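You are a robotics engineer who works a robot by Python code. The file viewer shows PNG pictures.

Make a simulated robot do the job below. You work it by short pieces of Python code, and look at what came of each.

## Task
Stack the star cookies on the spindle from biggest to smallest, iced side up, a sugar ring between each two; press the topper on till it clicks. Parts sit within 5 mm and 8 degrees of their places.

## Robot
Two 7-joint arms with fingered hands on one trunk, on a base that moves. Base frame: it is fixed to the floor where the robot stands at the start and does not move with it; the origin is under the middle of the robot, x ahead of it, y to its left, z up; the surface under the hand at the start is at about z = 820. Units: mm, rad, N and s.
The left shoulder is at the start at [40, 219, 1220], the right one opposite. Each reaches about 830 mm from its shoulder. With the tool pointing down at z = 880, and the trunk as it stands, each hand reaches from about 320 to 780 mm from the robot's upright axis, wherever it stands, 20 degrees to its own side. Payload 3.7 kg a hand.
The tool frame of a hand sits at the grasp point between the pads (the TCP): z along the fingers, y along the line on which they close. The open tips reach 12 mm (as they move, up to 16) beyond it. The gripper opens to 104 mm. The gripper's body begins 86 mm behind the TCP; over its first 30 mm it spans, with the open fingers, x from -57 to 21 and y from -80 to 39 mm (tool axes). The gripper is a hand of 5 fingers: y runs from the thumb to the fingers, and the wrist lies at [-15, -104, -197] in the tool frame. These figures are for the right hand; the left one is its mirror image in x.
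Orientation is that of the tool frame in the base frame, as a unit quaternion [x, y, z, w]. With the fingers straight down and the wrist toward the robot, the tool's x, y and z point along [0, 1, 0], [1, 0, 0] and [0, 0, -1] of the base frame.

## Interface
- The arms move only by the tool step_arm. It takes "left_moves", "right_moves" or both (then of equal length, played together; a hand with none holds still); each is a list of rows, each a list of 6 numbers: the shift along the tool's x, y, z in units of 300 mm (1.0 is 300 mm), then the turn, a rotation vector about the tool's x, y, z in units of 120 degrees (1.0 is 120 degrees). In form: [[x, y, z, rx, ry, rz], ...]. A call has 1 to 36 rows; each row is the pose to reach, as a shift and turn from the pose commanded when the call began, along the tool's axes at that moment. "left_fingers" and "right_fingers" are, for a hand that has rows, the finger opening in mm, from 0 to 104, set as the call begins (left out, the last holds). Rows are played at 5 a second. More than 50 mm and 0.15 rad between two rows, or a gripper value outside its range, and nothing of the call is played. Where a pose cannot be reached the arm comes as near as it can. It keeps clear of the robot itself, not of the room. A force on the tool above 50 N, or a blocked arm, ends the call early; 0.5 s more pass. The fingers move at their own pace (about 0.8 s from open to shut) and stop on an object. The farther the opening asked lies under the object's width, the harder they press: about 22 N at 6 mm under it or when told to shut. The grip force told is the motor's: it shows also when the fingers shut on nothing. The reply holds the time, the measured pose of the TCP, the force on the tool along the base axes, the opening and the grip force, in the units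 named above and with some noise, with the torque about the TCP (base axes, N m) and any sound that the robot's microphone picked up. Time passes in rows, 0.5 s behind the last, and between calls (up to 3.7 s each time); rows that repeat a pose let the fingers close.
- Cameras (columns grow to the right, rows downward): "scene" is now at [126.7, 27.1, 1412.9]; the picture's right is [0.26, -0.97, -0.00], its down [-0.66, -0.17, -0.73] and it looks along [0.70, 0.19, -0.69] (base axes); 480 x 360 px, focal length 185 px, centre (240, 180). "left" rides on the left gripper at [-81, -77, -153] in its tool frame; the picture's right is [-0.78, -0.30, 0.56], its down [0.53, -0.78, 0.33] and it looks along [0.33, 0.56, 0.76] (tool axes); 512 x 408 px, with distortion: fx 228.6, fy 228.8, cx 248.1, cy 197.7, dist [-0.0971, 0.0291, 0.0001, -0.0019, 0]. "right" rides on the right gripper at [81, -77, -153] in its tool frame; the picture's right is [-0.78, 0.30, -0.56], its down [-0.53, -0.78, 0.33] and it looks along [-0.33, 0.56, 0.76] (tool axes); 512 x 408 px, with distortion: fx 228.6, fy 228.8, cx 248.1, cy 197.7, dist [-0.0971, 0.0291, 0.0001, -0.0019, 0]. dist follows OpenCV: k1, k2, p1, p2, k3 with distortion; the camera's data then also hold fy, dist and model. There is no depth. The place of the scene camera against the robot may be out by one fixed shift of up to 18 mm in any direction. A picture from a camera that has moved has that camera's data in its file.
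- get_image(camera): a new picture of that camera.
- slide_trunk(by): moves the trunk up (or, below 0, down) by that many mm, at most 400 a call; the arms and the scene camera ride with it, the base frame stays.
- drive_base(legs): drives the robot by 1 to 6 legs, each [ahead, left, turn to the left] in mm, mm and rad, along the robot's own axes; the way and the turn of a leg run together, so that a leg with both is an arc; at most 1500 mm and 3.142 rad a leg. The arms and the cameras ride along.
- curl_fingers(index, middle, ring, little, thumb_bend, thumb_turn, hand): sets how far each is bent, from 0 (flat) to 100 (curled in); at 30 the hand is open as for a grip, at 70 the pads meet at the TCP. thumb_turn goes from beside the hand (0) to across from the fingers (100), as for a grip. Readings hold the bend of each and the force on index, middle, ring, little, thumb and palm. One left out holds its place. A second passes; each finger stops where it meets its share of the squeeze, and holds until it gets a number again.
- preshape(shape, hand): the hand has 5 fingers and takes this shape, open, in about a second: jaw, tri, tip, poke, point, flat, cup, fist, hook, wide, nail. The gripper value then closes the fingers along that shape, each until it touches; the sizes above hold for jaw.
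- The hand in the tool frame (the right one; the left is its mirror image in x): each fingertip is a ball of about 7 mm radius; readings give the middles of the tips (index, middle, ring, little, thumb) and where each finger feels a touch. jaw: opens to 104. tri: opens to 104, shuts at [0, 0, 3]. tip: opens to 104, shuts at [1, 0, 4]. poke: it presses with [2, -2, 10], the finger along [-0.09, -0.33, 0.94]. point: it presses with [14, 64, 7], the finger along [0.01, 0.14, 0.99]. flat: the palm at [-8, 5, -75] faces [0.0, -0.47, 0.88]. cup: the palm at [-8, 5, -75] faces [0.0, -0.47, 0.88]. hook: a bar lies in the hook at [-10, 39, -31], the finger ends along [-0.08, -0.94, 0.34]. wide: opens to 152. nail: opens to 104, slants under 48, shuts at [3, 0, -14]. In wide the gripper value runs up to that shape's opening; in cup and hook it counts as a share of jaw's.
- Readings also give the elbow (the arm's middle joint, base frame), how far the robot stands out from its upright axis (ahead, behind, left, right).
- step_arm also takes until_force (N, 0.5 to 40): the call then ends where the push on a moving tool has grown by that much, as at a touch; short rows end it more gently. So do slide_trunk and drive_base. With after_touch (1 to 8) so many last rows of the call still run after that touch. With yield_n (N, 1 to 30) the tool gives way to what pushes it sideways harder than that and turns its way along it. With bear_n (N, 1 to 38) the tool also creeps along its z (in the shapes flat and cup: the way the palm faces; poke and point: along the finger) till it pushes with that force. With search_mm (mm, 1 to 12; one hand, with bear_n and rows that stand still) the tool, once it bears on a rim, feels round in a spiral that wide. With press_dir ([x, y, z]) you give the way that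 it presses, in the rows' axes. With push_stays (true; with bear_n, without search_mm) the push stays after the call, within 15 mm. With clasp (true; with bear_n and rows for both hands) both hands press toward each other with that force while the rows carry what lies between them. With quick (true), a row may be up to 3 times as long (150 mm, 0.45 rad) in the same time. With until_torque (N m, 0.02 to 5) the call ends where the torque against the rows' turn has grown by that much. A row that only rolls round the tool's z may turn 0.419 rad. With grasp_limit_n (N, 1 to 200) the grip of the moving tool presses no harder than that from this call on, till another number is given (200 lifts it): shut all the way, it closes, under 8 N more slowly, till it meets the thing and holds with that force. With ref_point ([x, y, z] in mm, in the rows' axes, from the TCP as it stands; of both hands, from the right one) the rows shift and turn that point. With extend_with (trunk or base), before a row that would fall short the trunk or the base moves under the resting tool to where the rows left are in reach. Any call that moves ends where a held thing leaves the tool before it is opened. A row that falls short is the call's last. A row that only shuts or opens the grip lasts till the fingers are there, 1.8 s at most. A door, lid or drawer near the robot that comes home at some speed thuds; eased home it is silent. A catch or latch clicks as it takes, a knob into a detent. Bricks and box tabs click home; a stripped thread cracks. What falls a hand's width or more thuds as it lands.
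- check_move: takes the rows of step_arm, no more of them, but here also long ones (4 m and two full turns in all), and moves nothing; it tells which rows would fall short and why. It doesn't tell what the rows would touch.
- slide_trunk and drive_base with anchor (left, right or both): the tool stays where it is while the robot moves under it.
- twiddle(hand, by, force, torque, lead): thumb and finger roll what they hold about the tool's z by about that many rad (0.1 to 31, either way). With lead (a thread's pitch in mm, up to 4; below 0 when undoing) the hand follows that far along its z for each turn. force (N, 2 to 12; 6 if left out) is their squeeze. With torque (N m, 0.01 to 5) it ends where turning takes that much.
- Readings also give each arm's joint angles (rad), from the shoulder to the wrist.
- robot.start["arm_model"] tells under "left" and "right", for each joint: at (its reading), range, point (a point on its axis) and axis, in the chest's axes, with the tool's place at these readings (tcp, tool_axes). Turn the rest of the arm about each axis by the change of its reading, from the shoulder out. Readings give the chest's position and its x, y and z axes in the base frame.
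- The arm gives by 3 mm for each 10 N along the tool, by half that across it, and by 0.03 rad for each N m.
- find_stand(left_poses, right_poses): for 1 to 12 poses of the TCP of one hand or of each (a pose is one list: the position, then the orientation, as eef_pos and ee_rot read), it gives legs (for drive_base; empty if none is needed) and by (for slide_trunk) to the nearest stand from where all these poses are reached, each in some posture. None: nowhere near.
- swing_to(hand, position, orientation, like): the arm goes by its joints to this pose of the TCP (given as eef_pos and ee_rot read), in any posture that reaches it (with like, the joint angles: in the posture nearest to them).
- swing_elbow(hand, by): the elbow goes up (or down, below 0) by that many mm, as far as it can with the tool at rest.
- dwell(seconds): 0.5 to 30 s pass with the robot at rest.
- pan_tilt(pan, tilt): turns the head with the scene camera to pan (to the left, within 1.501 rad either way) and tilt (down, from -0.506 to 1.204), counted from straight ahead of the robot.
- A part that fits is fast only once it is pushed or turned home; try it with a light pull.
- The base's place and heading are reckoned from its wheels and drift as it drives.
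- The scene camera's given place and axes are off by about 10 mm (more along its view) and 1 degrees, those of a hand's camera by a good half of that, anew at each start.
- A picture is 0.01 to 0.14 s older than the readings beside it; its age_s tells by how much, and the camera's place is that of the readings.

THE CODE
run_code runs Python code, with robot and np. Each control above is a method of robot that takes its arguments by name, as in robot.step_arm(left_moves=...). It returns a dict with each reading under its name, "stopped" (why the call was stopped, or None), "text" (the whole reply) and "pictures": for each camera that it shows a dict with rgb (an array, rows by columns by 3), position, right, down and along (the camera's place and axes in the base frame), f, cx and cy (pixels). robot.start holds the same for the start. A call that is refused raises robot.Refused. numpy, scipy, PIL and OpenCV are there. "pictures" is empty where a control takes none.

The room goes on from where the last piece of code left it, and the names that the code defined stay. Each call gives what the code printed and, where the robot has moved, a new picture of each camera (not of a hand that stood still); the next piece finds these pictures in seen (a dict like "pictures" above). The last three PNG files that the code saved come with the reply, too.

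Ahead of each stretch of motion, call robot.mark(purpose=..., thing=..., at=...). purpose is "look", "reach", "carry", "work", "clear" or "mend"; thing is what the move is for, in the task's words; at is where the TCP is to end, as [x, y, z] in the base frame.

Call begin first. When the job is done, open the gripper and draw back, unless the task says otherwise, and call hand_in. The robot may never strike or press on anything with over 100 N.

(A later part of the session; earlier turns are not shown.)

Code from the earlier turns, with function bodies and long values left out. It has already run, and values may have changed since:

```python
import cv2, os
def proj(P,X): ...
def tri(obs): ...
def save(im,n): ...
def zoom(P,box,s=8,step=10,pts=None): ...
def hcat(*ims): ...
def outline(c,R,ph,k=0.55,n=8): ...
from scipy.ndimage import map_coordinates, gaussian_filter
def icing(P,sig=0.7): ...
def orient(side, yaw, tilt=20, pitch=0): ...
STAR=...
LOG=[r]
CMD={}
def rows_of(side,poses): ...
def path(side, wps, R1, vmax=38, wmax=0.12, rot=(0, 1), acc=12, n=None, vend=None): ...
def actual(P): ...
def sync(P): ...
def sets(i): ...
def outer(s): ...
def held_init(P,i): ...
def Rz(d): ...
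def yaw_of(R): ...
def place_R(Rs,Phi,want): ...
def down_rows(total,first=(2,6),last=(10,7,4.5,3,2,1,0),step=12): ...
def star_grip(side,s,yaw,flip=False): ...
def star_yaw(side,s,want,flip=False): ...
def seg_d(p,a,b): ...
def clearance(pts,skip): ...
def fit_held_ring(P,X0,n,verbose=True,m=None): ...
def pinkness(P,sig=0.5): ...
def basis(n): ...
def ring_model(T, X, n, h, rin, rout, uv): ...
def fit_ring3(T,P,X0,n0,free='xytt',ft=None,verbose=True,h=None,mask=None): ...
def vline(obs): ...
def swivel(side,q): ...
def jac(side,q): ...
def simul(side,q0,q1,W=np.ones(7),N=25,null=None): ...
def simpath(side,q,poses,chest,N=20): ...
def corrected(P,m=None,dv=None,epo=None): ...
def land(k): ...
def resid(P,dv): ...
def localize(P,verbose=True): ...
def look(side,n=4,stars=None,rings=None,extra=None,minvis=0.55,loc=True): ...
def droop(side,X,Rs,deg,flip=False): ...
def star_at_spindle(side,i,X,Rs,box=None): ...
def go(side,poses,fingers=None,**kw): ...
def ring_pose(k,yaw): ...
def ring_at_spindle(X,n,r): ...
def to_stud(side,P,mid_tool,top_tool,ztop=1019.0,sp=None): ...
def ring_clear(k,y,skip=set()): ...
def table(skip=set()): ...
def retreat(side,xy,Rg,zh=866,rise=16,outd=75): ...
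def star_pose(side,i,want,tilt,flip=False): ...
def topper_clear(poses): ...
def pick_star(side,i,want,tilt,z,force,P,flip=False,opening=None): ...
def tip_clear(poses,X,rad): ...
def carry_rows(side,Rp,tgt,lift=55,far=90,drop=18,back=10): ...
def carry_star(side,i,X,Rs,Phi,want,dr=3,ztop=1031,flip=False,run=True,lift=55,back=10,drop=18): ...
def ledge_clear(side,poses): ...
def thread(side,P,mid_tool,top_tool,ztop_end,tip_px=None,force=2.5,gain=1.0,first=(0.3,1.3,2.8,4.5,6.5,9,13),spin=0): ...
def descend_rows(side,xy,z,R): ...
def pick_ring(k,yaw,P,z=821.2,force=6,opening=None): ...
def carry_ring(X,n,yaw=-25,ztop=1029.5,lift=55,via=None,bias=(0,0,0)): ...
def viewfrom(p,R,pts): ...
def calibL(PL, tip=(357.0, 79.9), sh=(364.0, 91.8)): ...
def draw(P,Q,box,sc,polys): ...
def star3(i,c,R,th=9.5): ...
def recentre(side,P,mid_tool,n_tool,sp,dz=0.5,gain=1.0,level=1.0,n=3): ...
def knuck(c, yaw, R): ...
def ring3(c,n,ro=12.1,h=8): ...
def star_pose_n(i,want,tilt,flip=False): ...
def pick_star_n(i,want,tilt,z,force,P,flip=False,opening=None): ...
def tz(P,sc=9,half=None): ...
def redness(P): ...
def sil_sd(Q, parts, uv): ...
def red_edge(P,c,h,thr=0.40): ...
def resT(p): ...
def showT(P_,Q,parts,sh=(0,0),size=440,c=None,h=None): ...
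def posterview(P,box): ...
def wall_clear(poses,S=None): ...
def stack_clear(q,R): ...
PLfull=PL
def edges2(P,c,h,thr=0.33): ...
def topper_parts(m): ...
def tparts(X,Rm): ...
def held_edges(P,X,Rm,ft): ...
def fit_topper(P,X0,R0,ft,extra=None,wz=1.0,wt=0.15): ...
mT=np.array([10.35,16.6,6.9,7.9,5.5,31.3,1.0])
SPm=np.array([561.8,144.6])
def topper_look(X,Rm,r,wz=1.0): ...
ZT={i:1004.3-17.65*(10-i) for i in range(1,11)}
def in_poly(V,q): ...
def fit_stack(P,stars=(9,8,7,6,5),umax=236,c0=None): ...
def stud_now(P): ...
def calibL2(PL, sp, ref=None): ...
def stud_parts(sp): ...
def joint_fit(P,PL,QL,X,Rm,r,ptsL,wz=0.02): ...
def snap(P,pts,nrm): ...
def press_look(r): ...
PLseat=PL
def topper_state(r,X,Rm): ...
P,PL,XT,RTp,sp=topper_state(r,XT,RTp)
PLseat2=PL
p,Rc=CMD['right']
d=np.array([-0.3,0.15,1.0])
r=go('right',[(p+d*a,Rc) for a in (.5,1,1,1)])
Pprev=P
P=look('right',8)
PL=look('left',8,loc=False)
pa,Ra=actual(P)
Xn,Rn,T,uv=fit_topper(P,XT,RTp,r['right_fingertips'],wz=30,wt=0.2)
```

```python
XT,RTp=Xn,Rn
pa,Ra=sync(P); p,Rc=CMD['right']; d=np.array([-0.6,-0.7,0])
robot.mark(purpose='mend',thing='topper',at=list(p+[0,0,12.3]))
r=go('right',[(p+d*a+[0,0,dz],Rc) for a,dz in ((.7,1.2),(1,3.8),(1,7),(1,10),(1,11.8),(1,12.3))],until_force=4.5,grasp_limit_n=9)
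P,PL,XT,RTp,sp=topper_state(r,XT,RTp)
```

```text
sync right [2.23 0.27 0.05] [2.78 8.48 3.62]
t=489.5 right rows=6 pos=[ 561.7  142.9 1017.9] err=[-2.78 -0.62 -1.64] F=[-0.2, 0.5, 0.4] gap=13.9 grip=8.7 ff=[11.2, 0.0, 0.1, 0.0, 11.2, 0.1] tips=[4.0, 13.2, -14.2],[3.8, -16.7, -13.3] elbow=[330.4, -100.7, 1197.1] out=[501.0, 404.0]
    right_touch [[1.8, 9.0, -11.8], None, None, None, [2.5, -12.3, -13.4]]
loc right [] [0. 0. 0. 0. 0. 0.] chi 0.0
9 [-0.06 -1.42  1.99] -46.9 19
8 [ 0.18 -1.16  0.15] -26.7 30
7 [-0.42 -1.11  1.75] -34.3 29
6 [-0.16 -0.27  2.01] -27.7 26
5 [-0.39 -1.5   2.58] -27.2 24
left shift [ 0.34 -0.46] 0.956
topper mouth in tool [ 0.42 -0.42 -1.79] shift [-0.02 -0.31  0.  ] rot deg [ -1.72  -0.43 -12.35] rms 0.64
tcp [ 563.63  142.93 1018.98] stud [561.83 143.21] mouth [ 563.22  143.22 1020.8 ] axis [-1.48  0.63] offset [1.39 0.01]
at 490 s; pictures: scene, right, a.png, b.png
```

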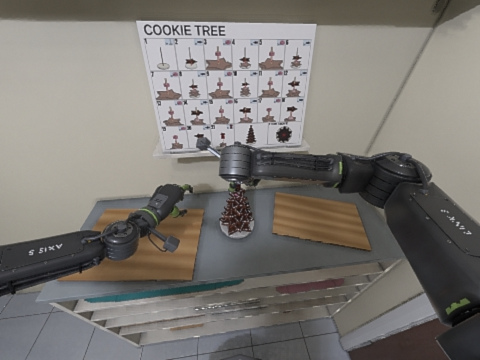

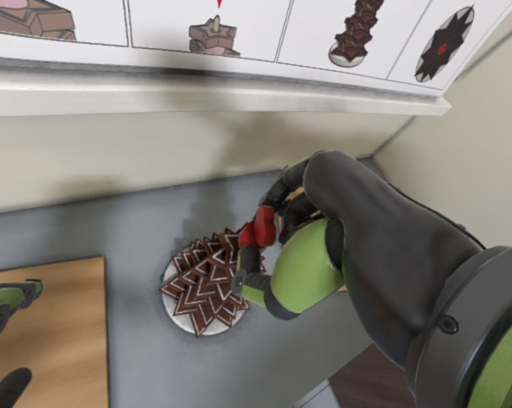

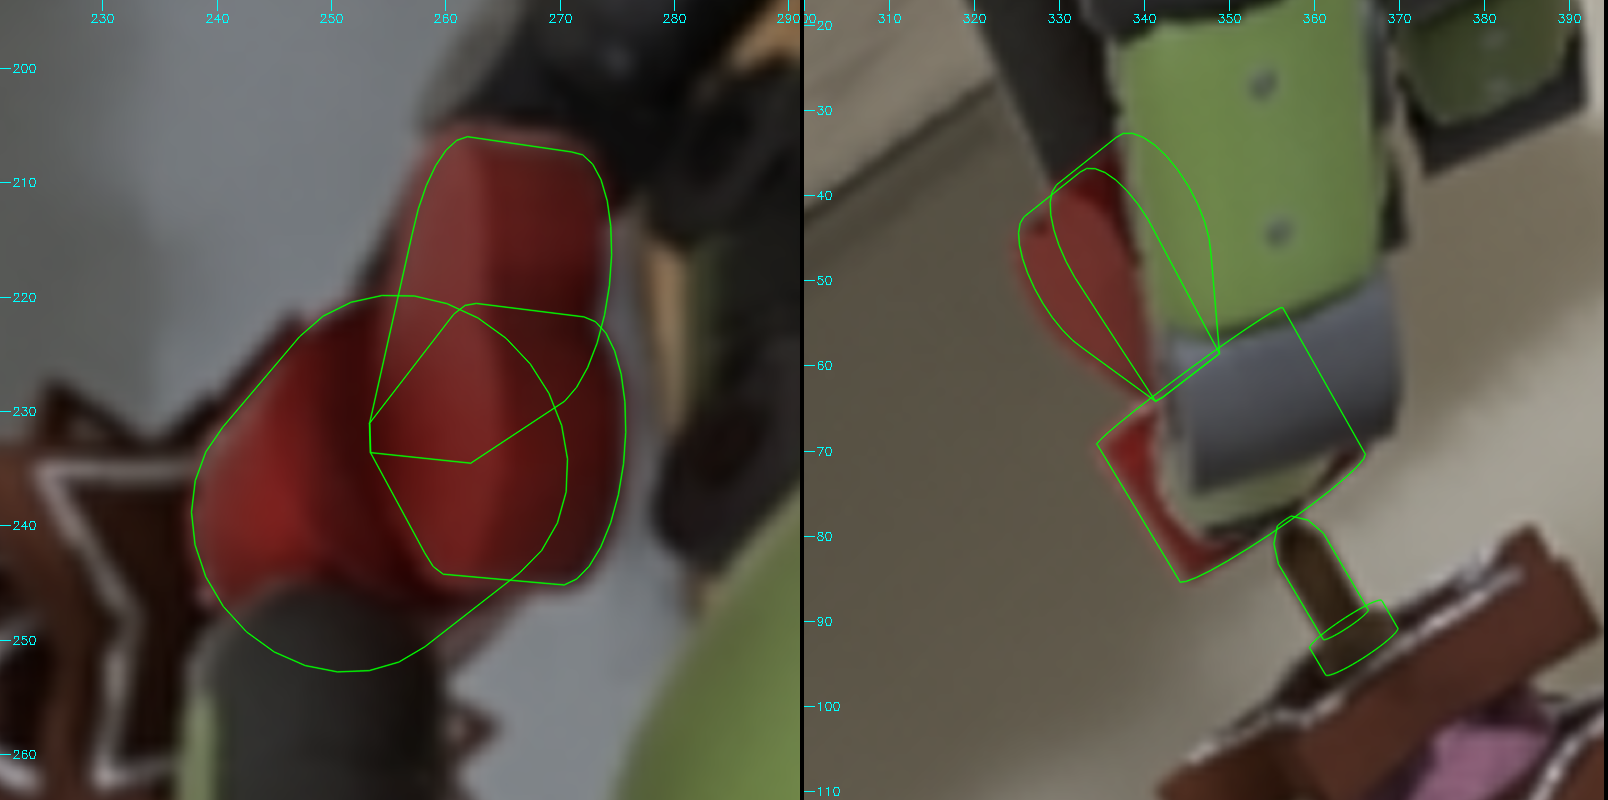

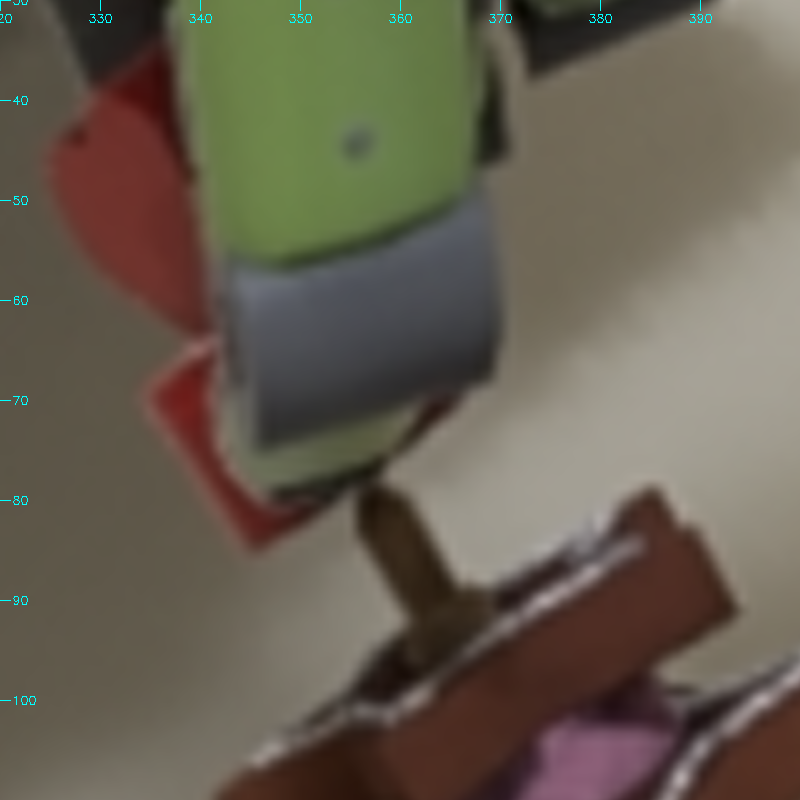

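```python
pa,Ra=sync(P); p,Rc=CMD['right']; d=np.array([-1.0,-0.15,0])
robot.mark(purpose='work',thing='topper',at=[p[0]-1.0,p[1],p[2]-14.2])
pp=[(p+d*a+[0,0,-dz],Rc) for a,dz in ((.7,.4),(1,1.4),(1,2.8),(1,4.4),(1,6.2),(1,8),(1,9.8),(1,11.4),(1,12.8),(1,14),(1,15.1),(1,16.1),(1,17),(1,17.8),(1,18.5),(1,19))]
r=go('right',pp,until_force=12); print([l for l in r['text'].split('\n') if 'heard' in l or (('force' in l or 'torque' in l) and 'left' not in l)])
P,PL=press_look(r); PLseat3=PL
save(hcat(zoom(PLseat,(325,40,400,125),9,10),zoom(PL,(325,40,400,125),9,10)),'b.png')
```

```text
sync right [-0.86 -0.59 -0.56] [0.83 9.08 1.75]
t=493.0 right rows=16 pos=[ 563.6  143.  1003.4] err=[0.97 0.22 3.42] F=[1.8, 1.0, 8.8] gap=15.0 grip=9.5 ff=[13.1, 0.1, 0.0, 0.0, 12.3, 0.0] tips=[2.5, 14.2, -14.6],[4.3, -16.6, -15.0] elbow=[329.8, -103.1, 1185.7] out=[502.0, 403.0]
    right_touch [[0.2, 9.0, -11.0], None, None, None, [1.7, -11.4, -11.3]]
    heard snap
['right_contact_force: [1.8, 1.0, 8.8]', 'right_ft_torque: [0.02, 0.08, 0.02]', 'right_grip_force: 9.5', 'right_finger forces: [13.1, 0.1, 0.0, 0.0, 12.3, 0.0]', 'heard: snap']
loc right [] [0. 0. 0. 0. 0. 0.] chi 0.0
tcp [ 563.96  143.39 1003.81] mouth (if no slip) [ 563.54  143.67 1006.83]
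at 493 s; pictures: scene, right, a.png, b.png
```

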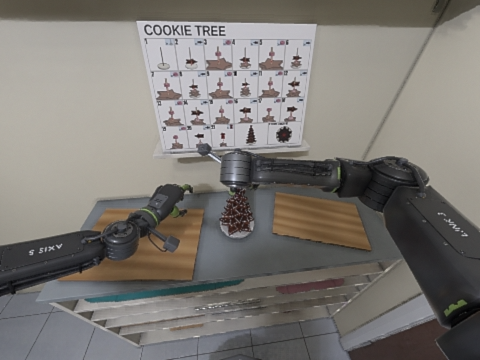

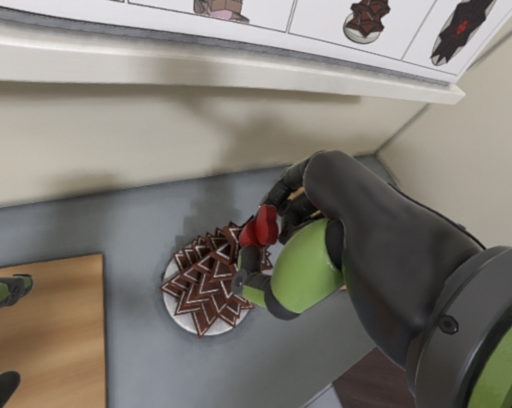

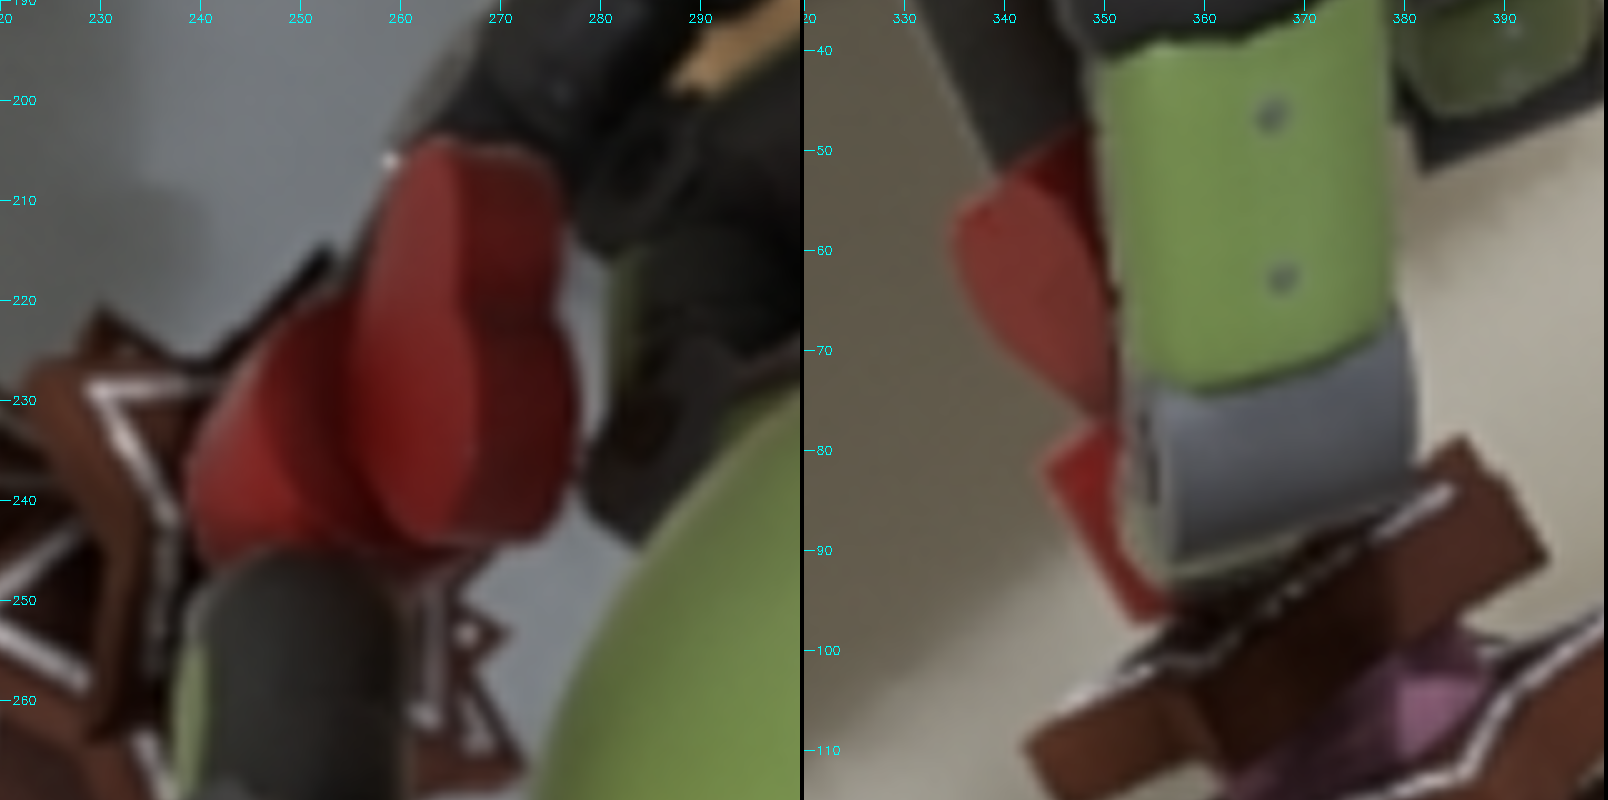

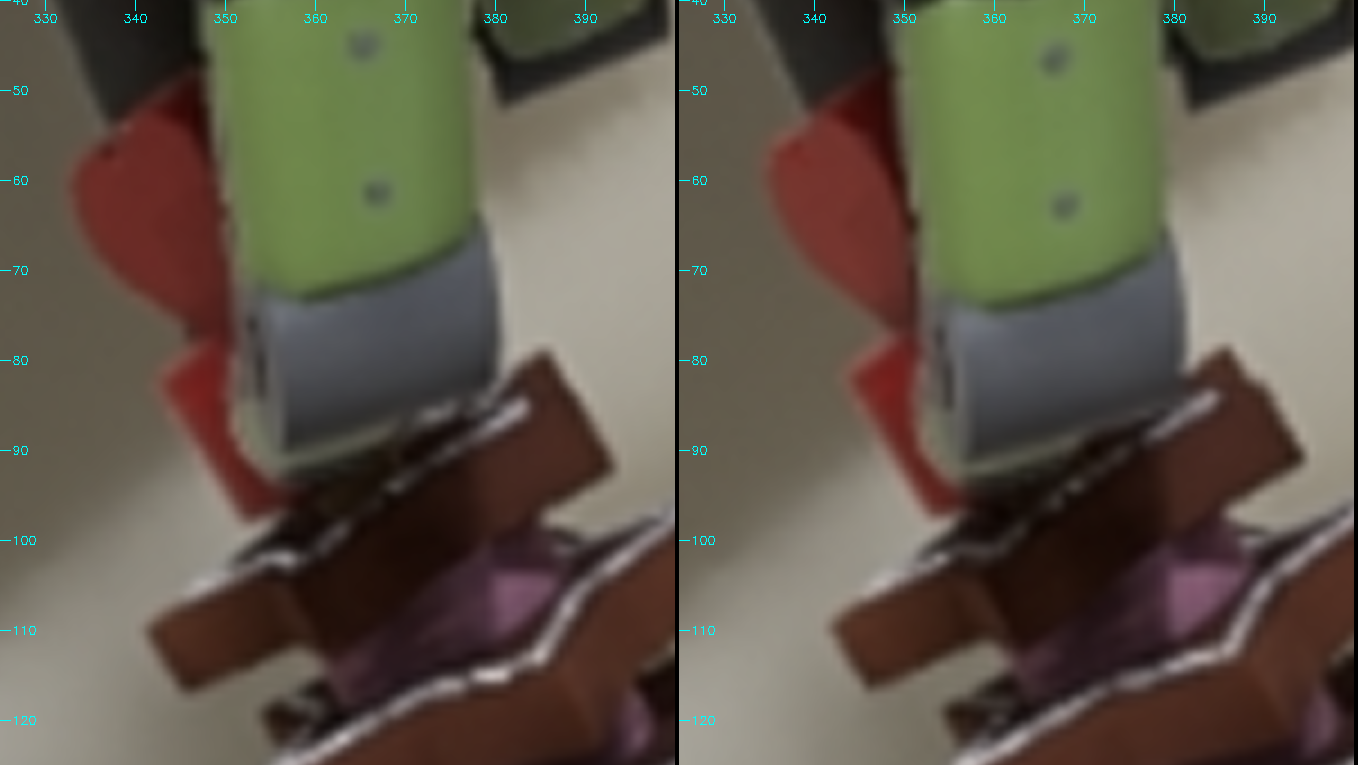

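```python
def tell(r): print([l for l in r['text'].split('\n') if 'heard' in l or (('force' in l or 'torque' in l) and 'left' not in l)])
p,Rc=CMD['right']
robot.mark(purpose='work',thing='topper',at=[564.0,143.5,1006.5])
r=go('right',[(p+[0.3*a,0.2*a,dz],Rc) for a,dz in ((.3,1.0),(.7,2.2),(1,3.1),(1,3.5))],grasp_limit_n=1.2); tell(r)
ff=r['right_finger forces']
if max(ff[0],ff[4])<2.6 and 'heard' not in r and not r['stopped']:
    p,Rc=CMD['right']
    r=go('right',[(p+[0,0,dz],Rc) for dz in (1.0,2.0,2.8,3.3,3.3,3.3,3.3)]); tell(r)
P,PL=press_look(r)
save(hcat(zoom(PLseat3,(325,40,400,125),9,10),zoom(PL,(325,40,400,125),9,10)),'b.png')
```

```text
t=494.3 right rows=4 pos=[ 562.1  143.2 1002.5] err=[-0.83  0.22 -0.98] F=[2.5, -0.3, 2.0] gap=16.2 grip=1.6 ff=[4.3, 0.0, 0.0, 0.0, 2.7, 0.1] tips=[4.1, 13.9, -15.2],[3.3, -17.5, -15.2] elbow=[330.0, -101.1, 1190.7] out=[502.0, 402.0]
    right_touch [[3.8, 8.6, -13.0], None, None, None, [2.2, -12.2, -14.1]]
['right_contact_force: [2.5, -0.3, 2.0]', 'right_ft_torque: [0.0, 0.03, -0.02]', 'right_grip_force: 1.6', 'right_finger forces: [4.3, 0.0, 0.0, 0.0, 2.7, 0.1]']
loc right [] [0. 0. 0. 0. 0. 0.] chi 0.0
tcp [ 562.64  142.55 1003.88] mouth (if no slip) [ 562.23  142.83 1006.9 ]
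at 494 s; pictures: scene, a.png, b.png
```

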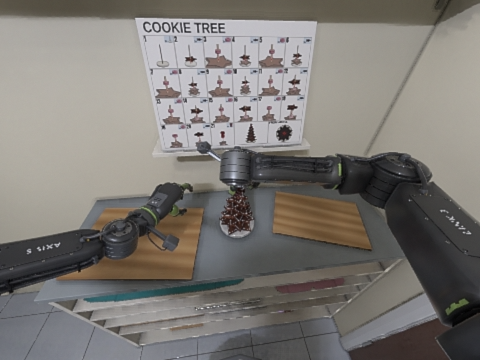

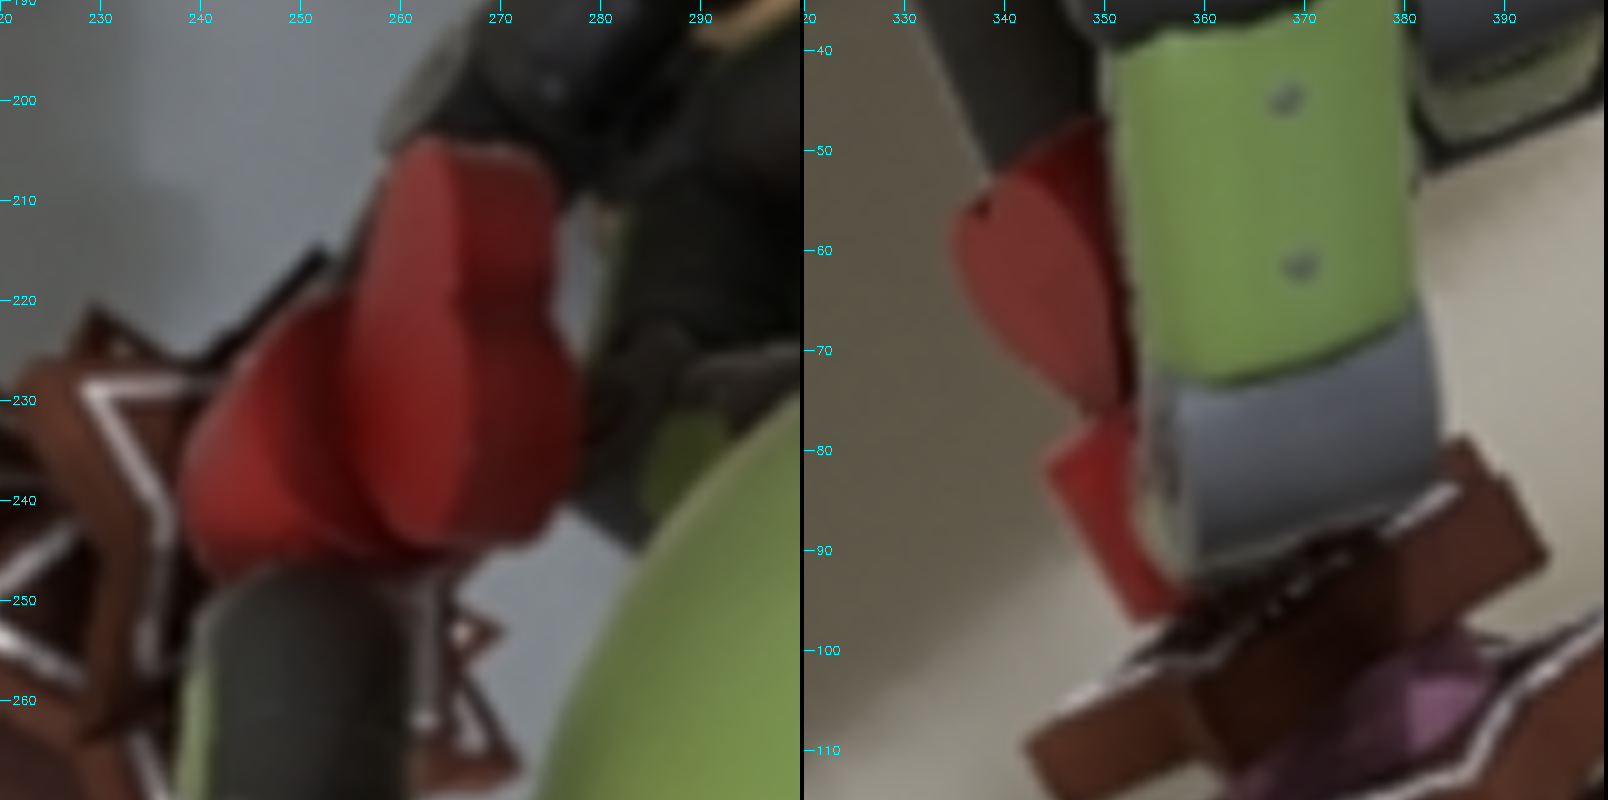

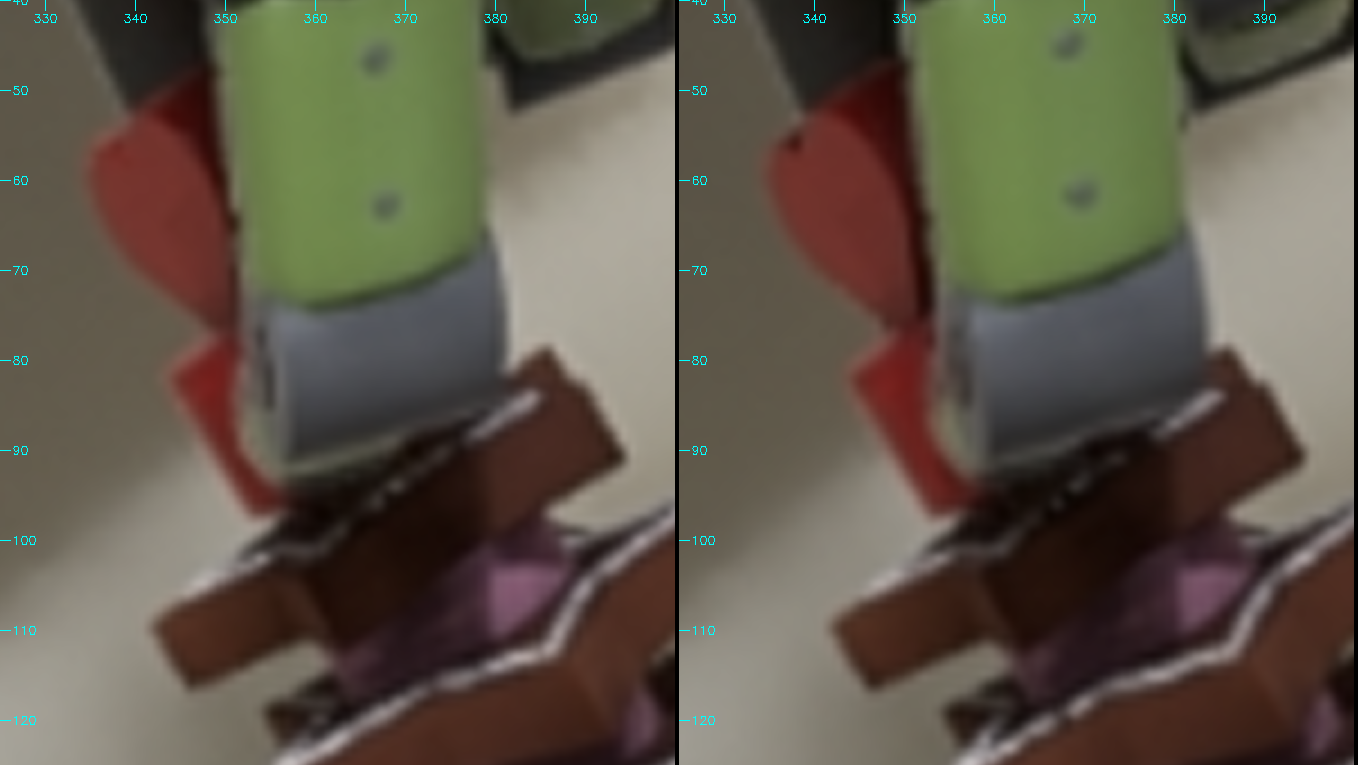

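```python
p,Rc=CMD['right']
r=go('right',[(p+[0.7*min(1,dz/1.2),0,dz],Rc) for dz in (0.7,1.3,1.8,2.3,2.8,3.3,3.8,4.3)],until_force=3.4); tell(r)
P,PL=press_look(r)
save(hcat(zoom(PLseat3,(325,40,400,125),9,10),zoom(PL,(325,40,400,125),9,10)),'b.png')
print(r['stopped'])
```

```text
t=496.2 right rows=8 pos=[ 561.8  143.7 1006.5] err=[-1.83  0.72 -1.28] F=[1.1, 0.2, -1.7] gap=14.9 grip=1.1 ff=[2.1, 0.0, 0.0, 0.0, 1.3, 0.1] tips=[3.4, 14.0, -12.4],[1.2, -18.6, -14.7] elbow=[331.2, -105.3, 1190.5] out=[502.0, 403.0]
    right_touch [[4.4, 8.1, -12.3], None, None, None, [2.3, -12.5, -15.1]]
['right_contact_force: [1.1, 0.2, -1.7]', 'right_ft_torque: [-0.03, 0.02, -0.02]', 'right_grip_force: 1.1', 'right_finger forces: [2.1, 0.0, 0.0, 0.0, 1.3, 0.1]']
loc right [] [0. 0. 0. 0. 0. 0.] chi 0.0
tcp [ 562.89  143.   1007.07] mouth (if no slip) [ 562.48  143.29 1010.09]
None
at 496 s; pictures: scene, right, a.png, b.png
```

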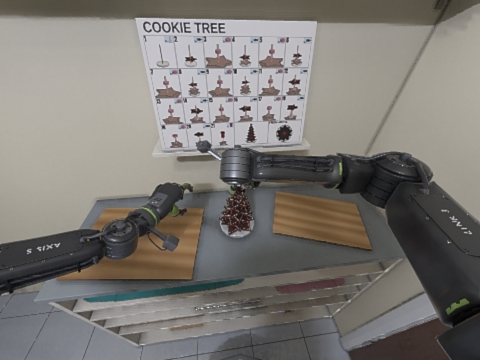

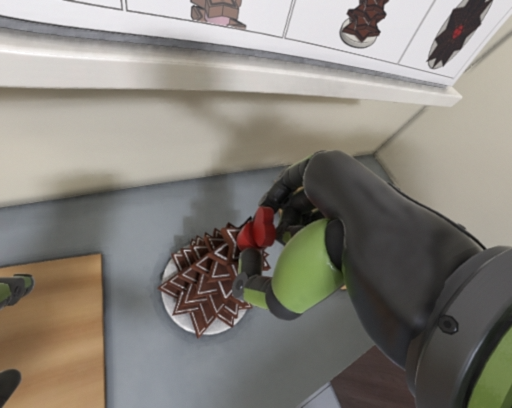

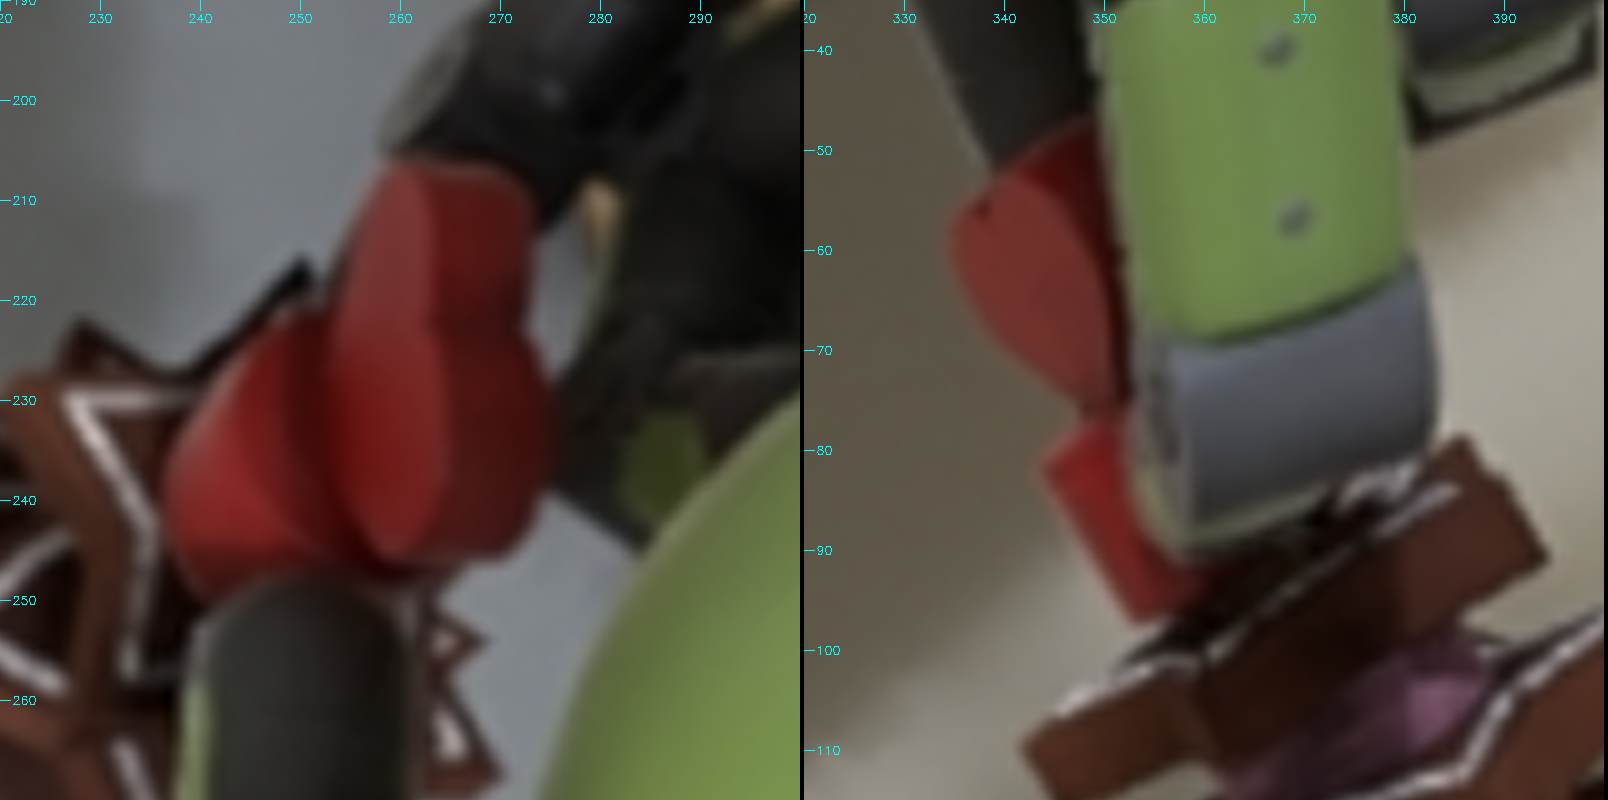

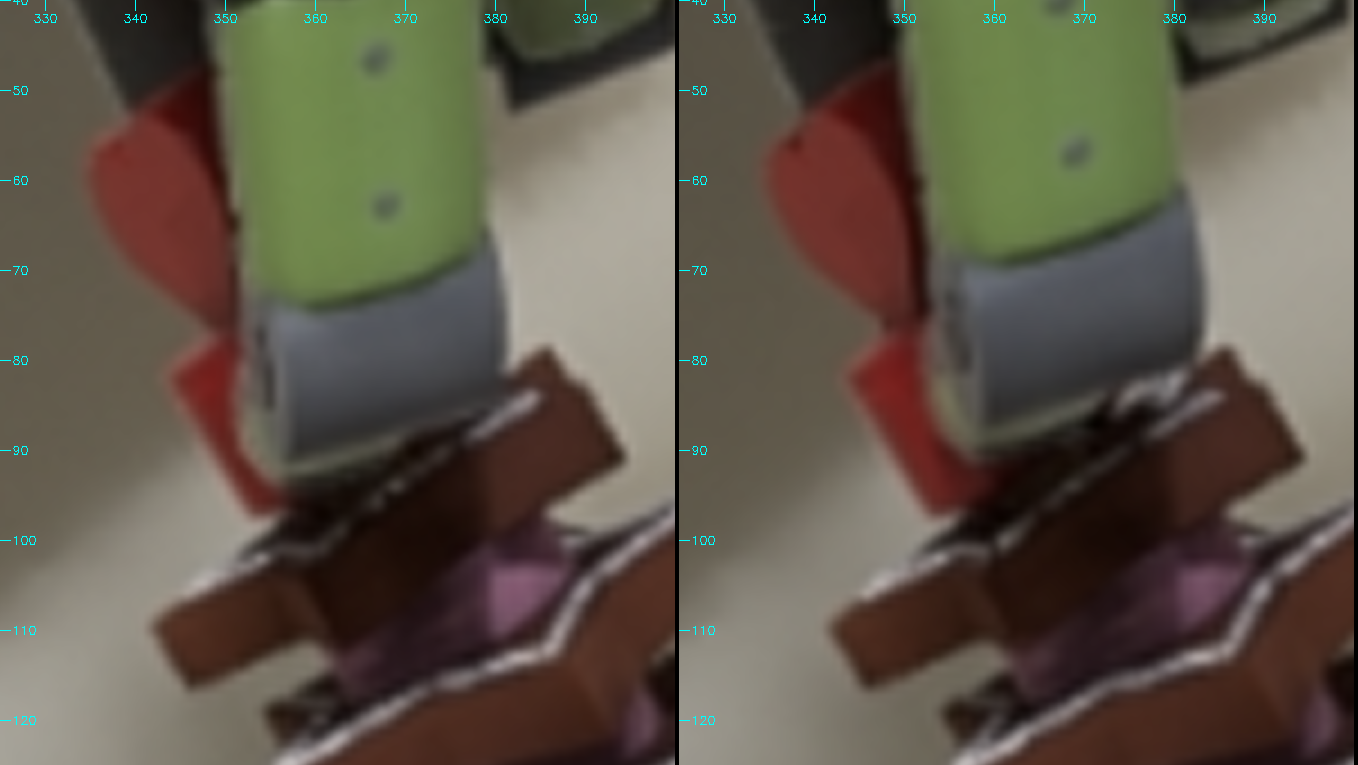

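```python
pa,Ra=sync(P); p,Rc=CMD['right']; out=Rz(yaw_of(Rc))@np.array([0,-1.,0]); eR=np.array([470,-60,1010.]); RR=orient('right',-25,15,0)
pp0=[(p+0.3*out,Rc),(p+1.2*out+[0,0,.3],Rc),(p+3*out+[0,0,1],Rc)]
CMD['right']=pp0[-1]
pp=pp0+path('right',[p+22*out+[0,0,4],p+62*out+[0,0,9],[490,20,1016],eR],RR,rot=(0.3,1),acc=12,vmax=42)
CMD['right']=(p,Rc)
print('ledge',ledge_clear('right',pp),len(pp))
PL0=look('left',4,loc=False); sync(PL0); pl,Rl=CMD['left']; eL=pl+[-50,55,5]
ppl=path('left',[eL],Rl,n=len(pp))
robot.mark(purpose='clear',thing='topper',at=list(eR))
r=robot.step_arm(right_moves=rows_of('right',pp),left_moves=rows_of('left',ppl),right_fingers=45,left_fingers=70); LOG.append(r)
CMD['right']=pp[-1]; CMD['left']=ppl[-1]
print(r['stopped'],r.get('heard'),r['right_eef_pos'],r['left_eef_pos'],r['right_finger_gap'],r['left_finger_gap'],r['right_contact_force'],r['right_elbow'])
PF=look('left',8,loc=False); PFR=look('right',8,loc=False)
save(zoom(PF,(300,20,500,260),5,20),'a.png')
S=robot.get_image(camera='scene')['pictures']['scene']; save(zoom(S,(190,160,290,250),9,10),'b.png')
```

```text
sync right [-0.74  0.02 -0.71] [-0.32  9.32  0.59]
ledge 34.8 15
sync left [1.1  2.46 1.56] [ 0.64 -0.45 -3.11]
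None None [467.6, -59.9, 1009.8] [515.6, 359.4, 984.6] 45.3 69.2 [-0.8, 0.4, -0.2] [136.1, -278.2, 1207.3]
at 501 s; pictures: scene, right, left, a.png, b.png
```

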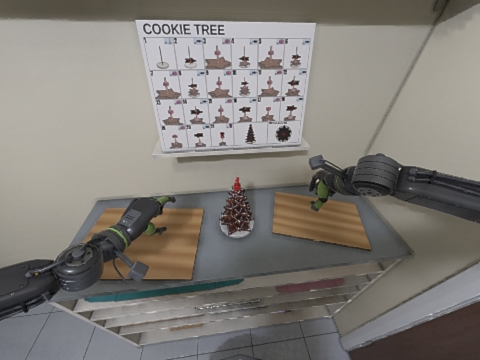

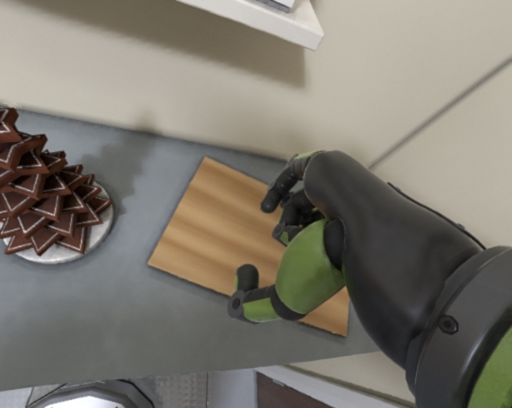

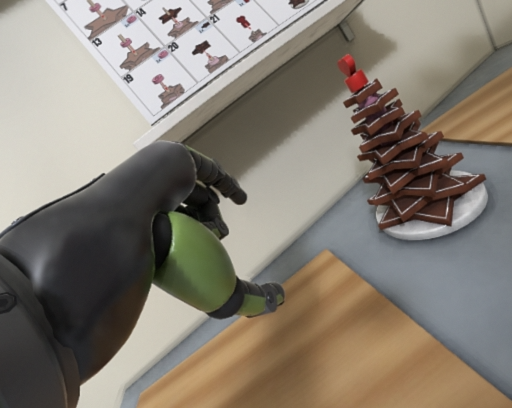

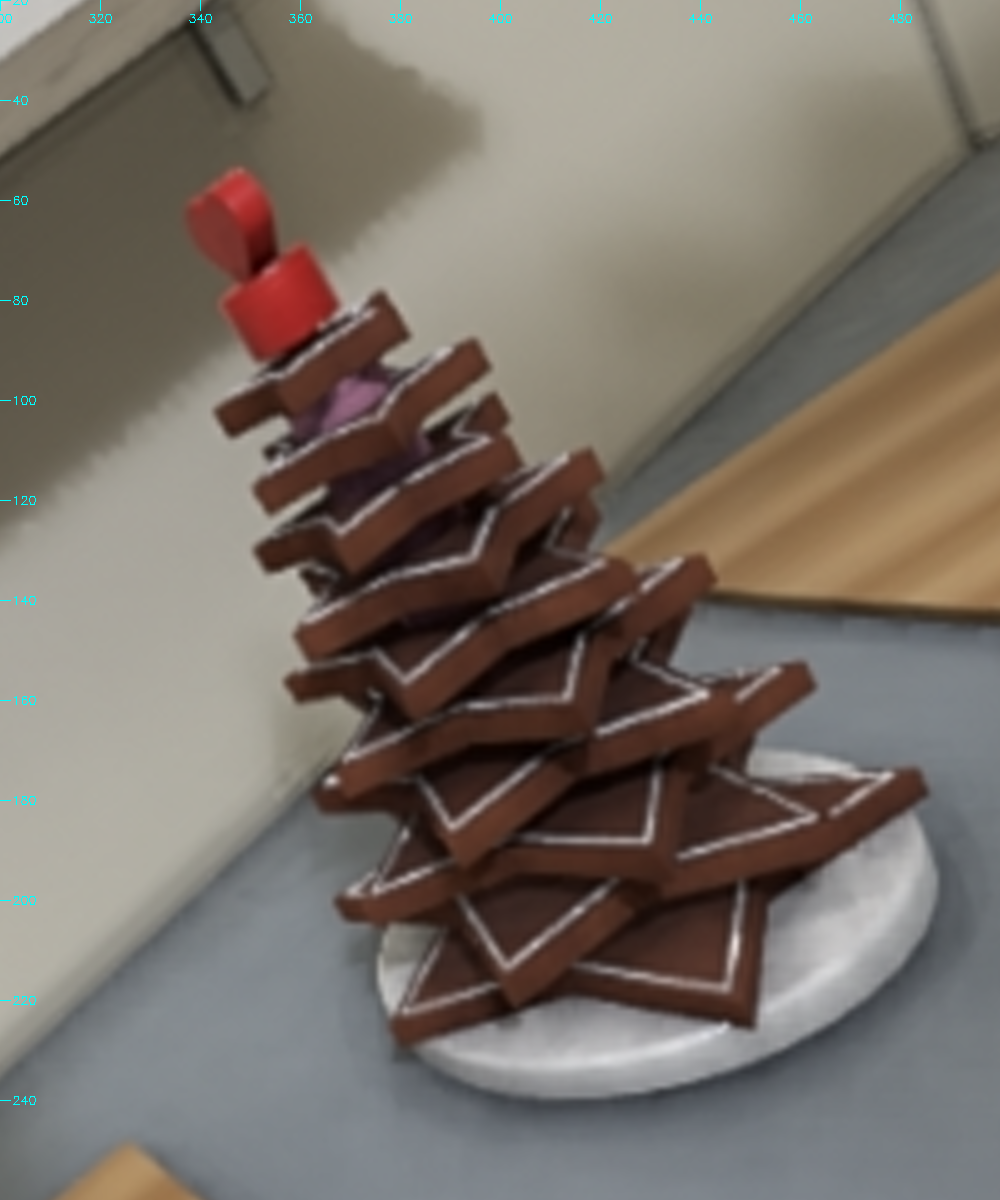

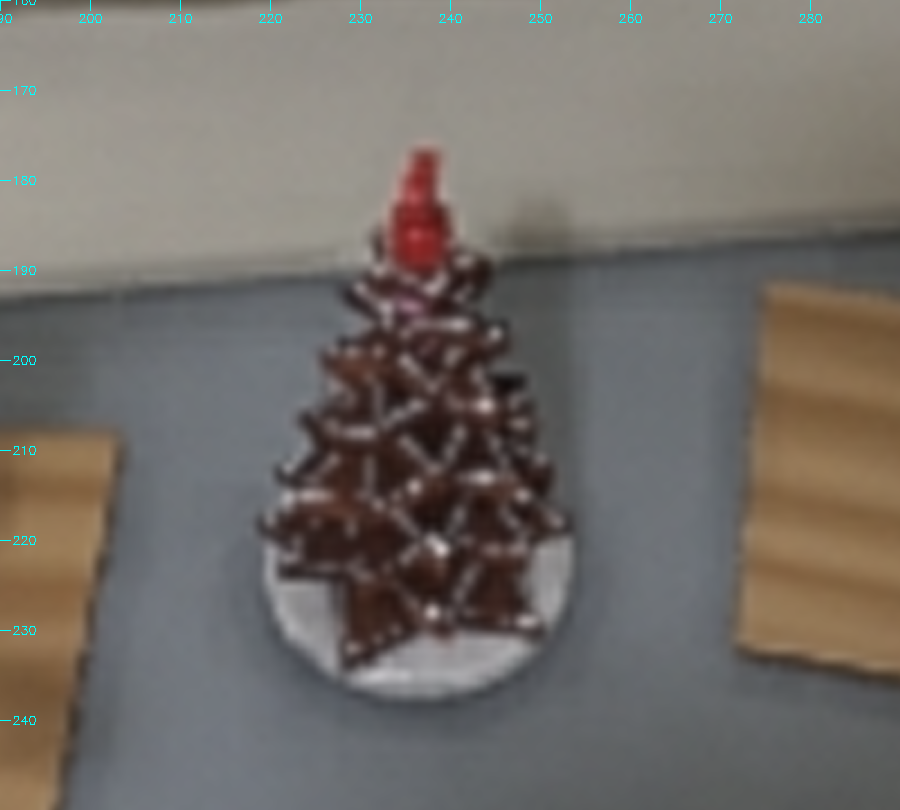

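```python
def tree_check(P):
    P=dict(P); P['epoch']=2; Q=corrected(P); W=icing(P,0.8); cam=Q['position']; pts={}
    for i in range(1,11):
        ph=(70.5 if i%2 else 34.5)+1.5; k=0.585 if i<5 else 0.595; o=outline((0,0),STAR[i][2]*(1+(0.6-k)*.8),ph,k,14)
        X=np.c_[o+SPm,np.full(len(o),ZT[i])]; uv=proj(Q,X); ok=(uv[:,0]>3)&(uv[:,0]<508)
        for j in range(i+1,11):
            V=outer([*SPm,STAR[j][2],(70.5 if j%2 else 34.5)+1.5])
            for z in (ZT[j],ZT[j]-4.5,ZT[j]-9):
                q=X[:,:2]+(cam[:2]-X[:,:2])*((z-ZT[i])/(cam[2]-ZT[i])); ok&=in_poly(V,q)<-2
        pts[i]=X[ok]
    def sc(d,X): uv=proj(Q,X)+d; return -np.mean(map_coordinates(W,[uv[:,1],uv[:,0]],order=2,mode='nearest',prefilter=False))
    A=np.vstack(list(pts.values())); g=np.arange(-4,4.1,.25); d=min((np.array([a,b]) for a in g for b in g),key=lambda d:sc(d,A))
    for i,X in pts.items():
        if len(X)>5: dz=min(np.arange(-6,6.1,.25),key=lambda z:sc(d,X+[0,0,z])); print('star',i,'height off by',dz,'n',len(X))
    return P,Q,d,A
P_,Q,d,A=tree_check(PF); print(d)
box=(320,40,500,245); im=zoom(P_,box,5,20)
for q in proj(Q,A[::2])+d: cv2.circle(im,(int(round((q[0]-box[0])*5)),int(round((q[1]-box[1])*5))),1,(0,255,0),-1)
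from scipy.spatial import ConvexHull
for X in topper_parts(mT):
    uv=proj(Q,np.array([*SPm,1007.3])+X@Rz(-27).T)+d; V=uv[ConvexHull(uv).vertices]; cv2.polylines(im,[np.round((V-box[:2])*5*16).astype(np.int32)],True,(0,255,0),1,cv2.LINE_AA,4)
save(im,'a.png')
```

```text
star 1 height off by -1.25 n 54
star 2 height off by -0.75 n 50
star 3 height off by -0.5 n 55
star 4 height off by -0.75 n 57
star 5 height off by -0.5 n 72
star 6 height off by -0.75 n 77
star 7 height off by -0.25 n 90
star 8 height off by 0.5 n 112
star 9 height off by 4.75 n 140
star 10 height off by 1.25 n 140
[ 0.   -1.25]
at 501 s; pictures: a.png
```

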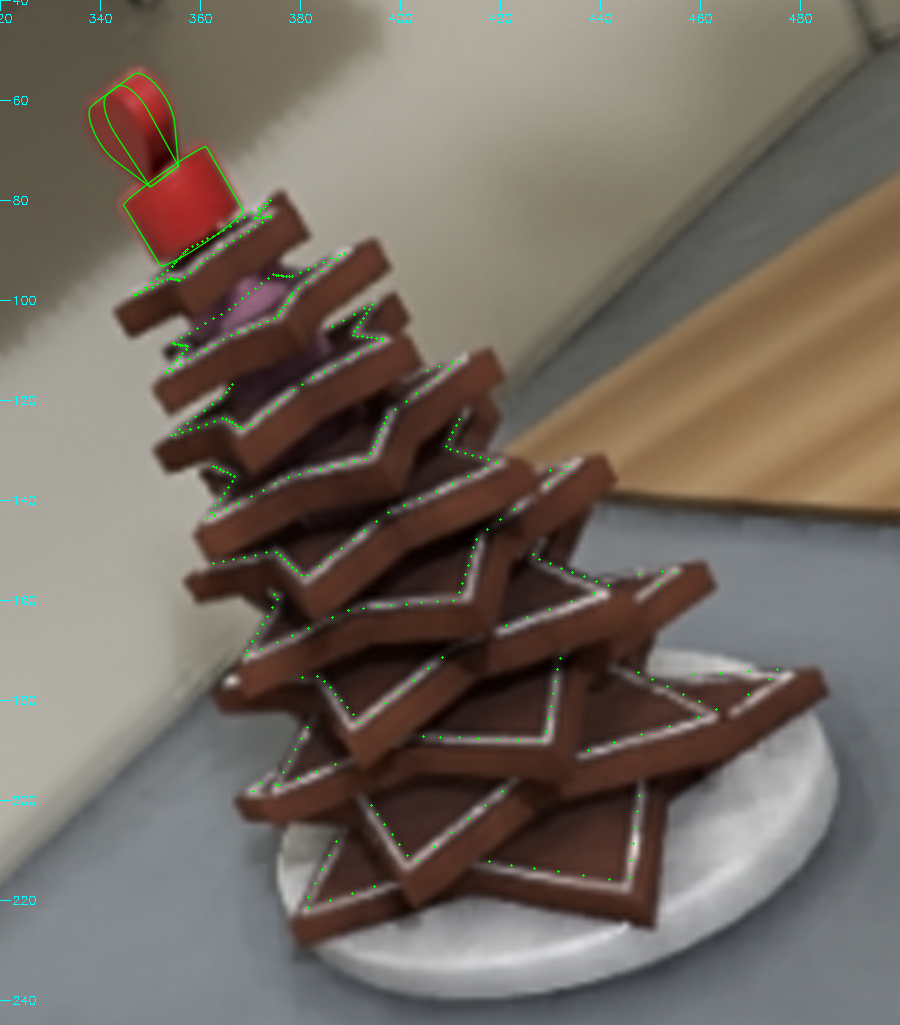

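Request:
hand_in()

```text
Handed in.
```

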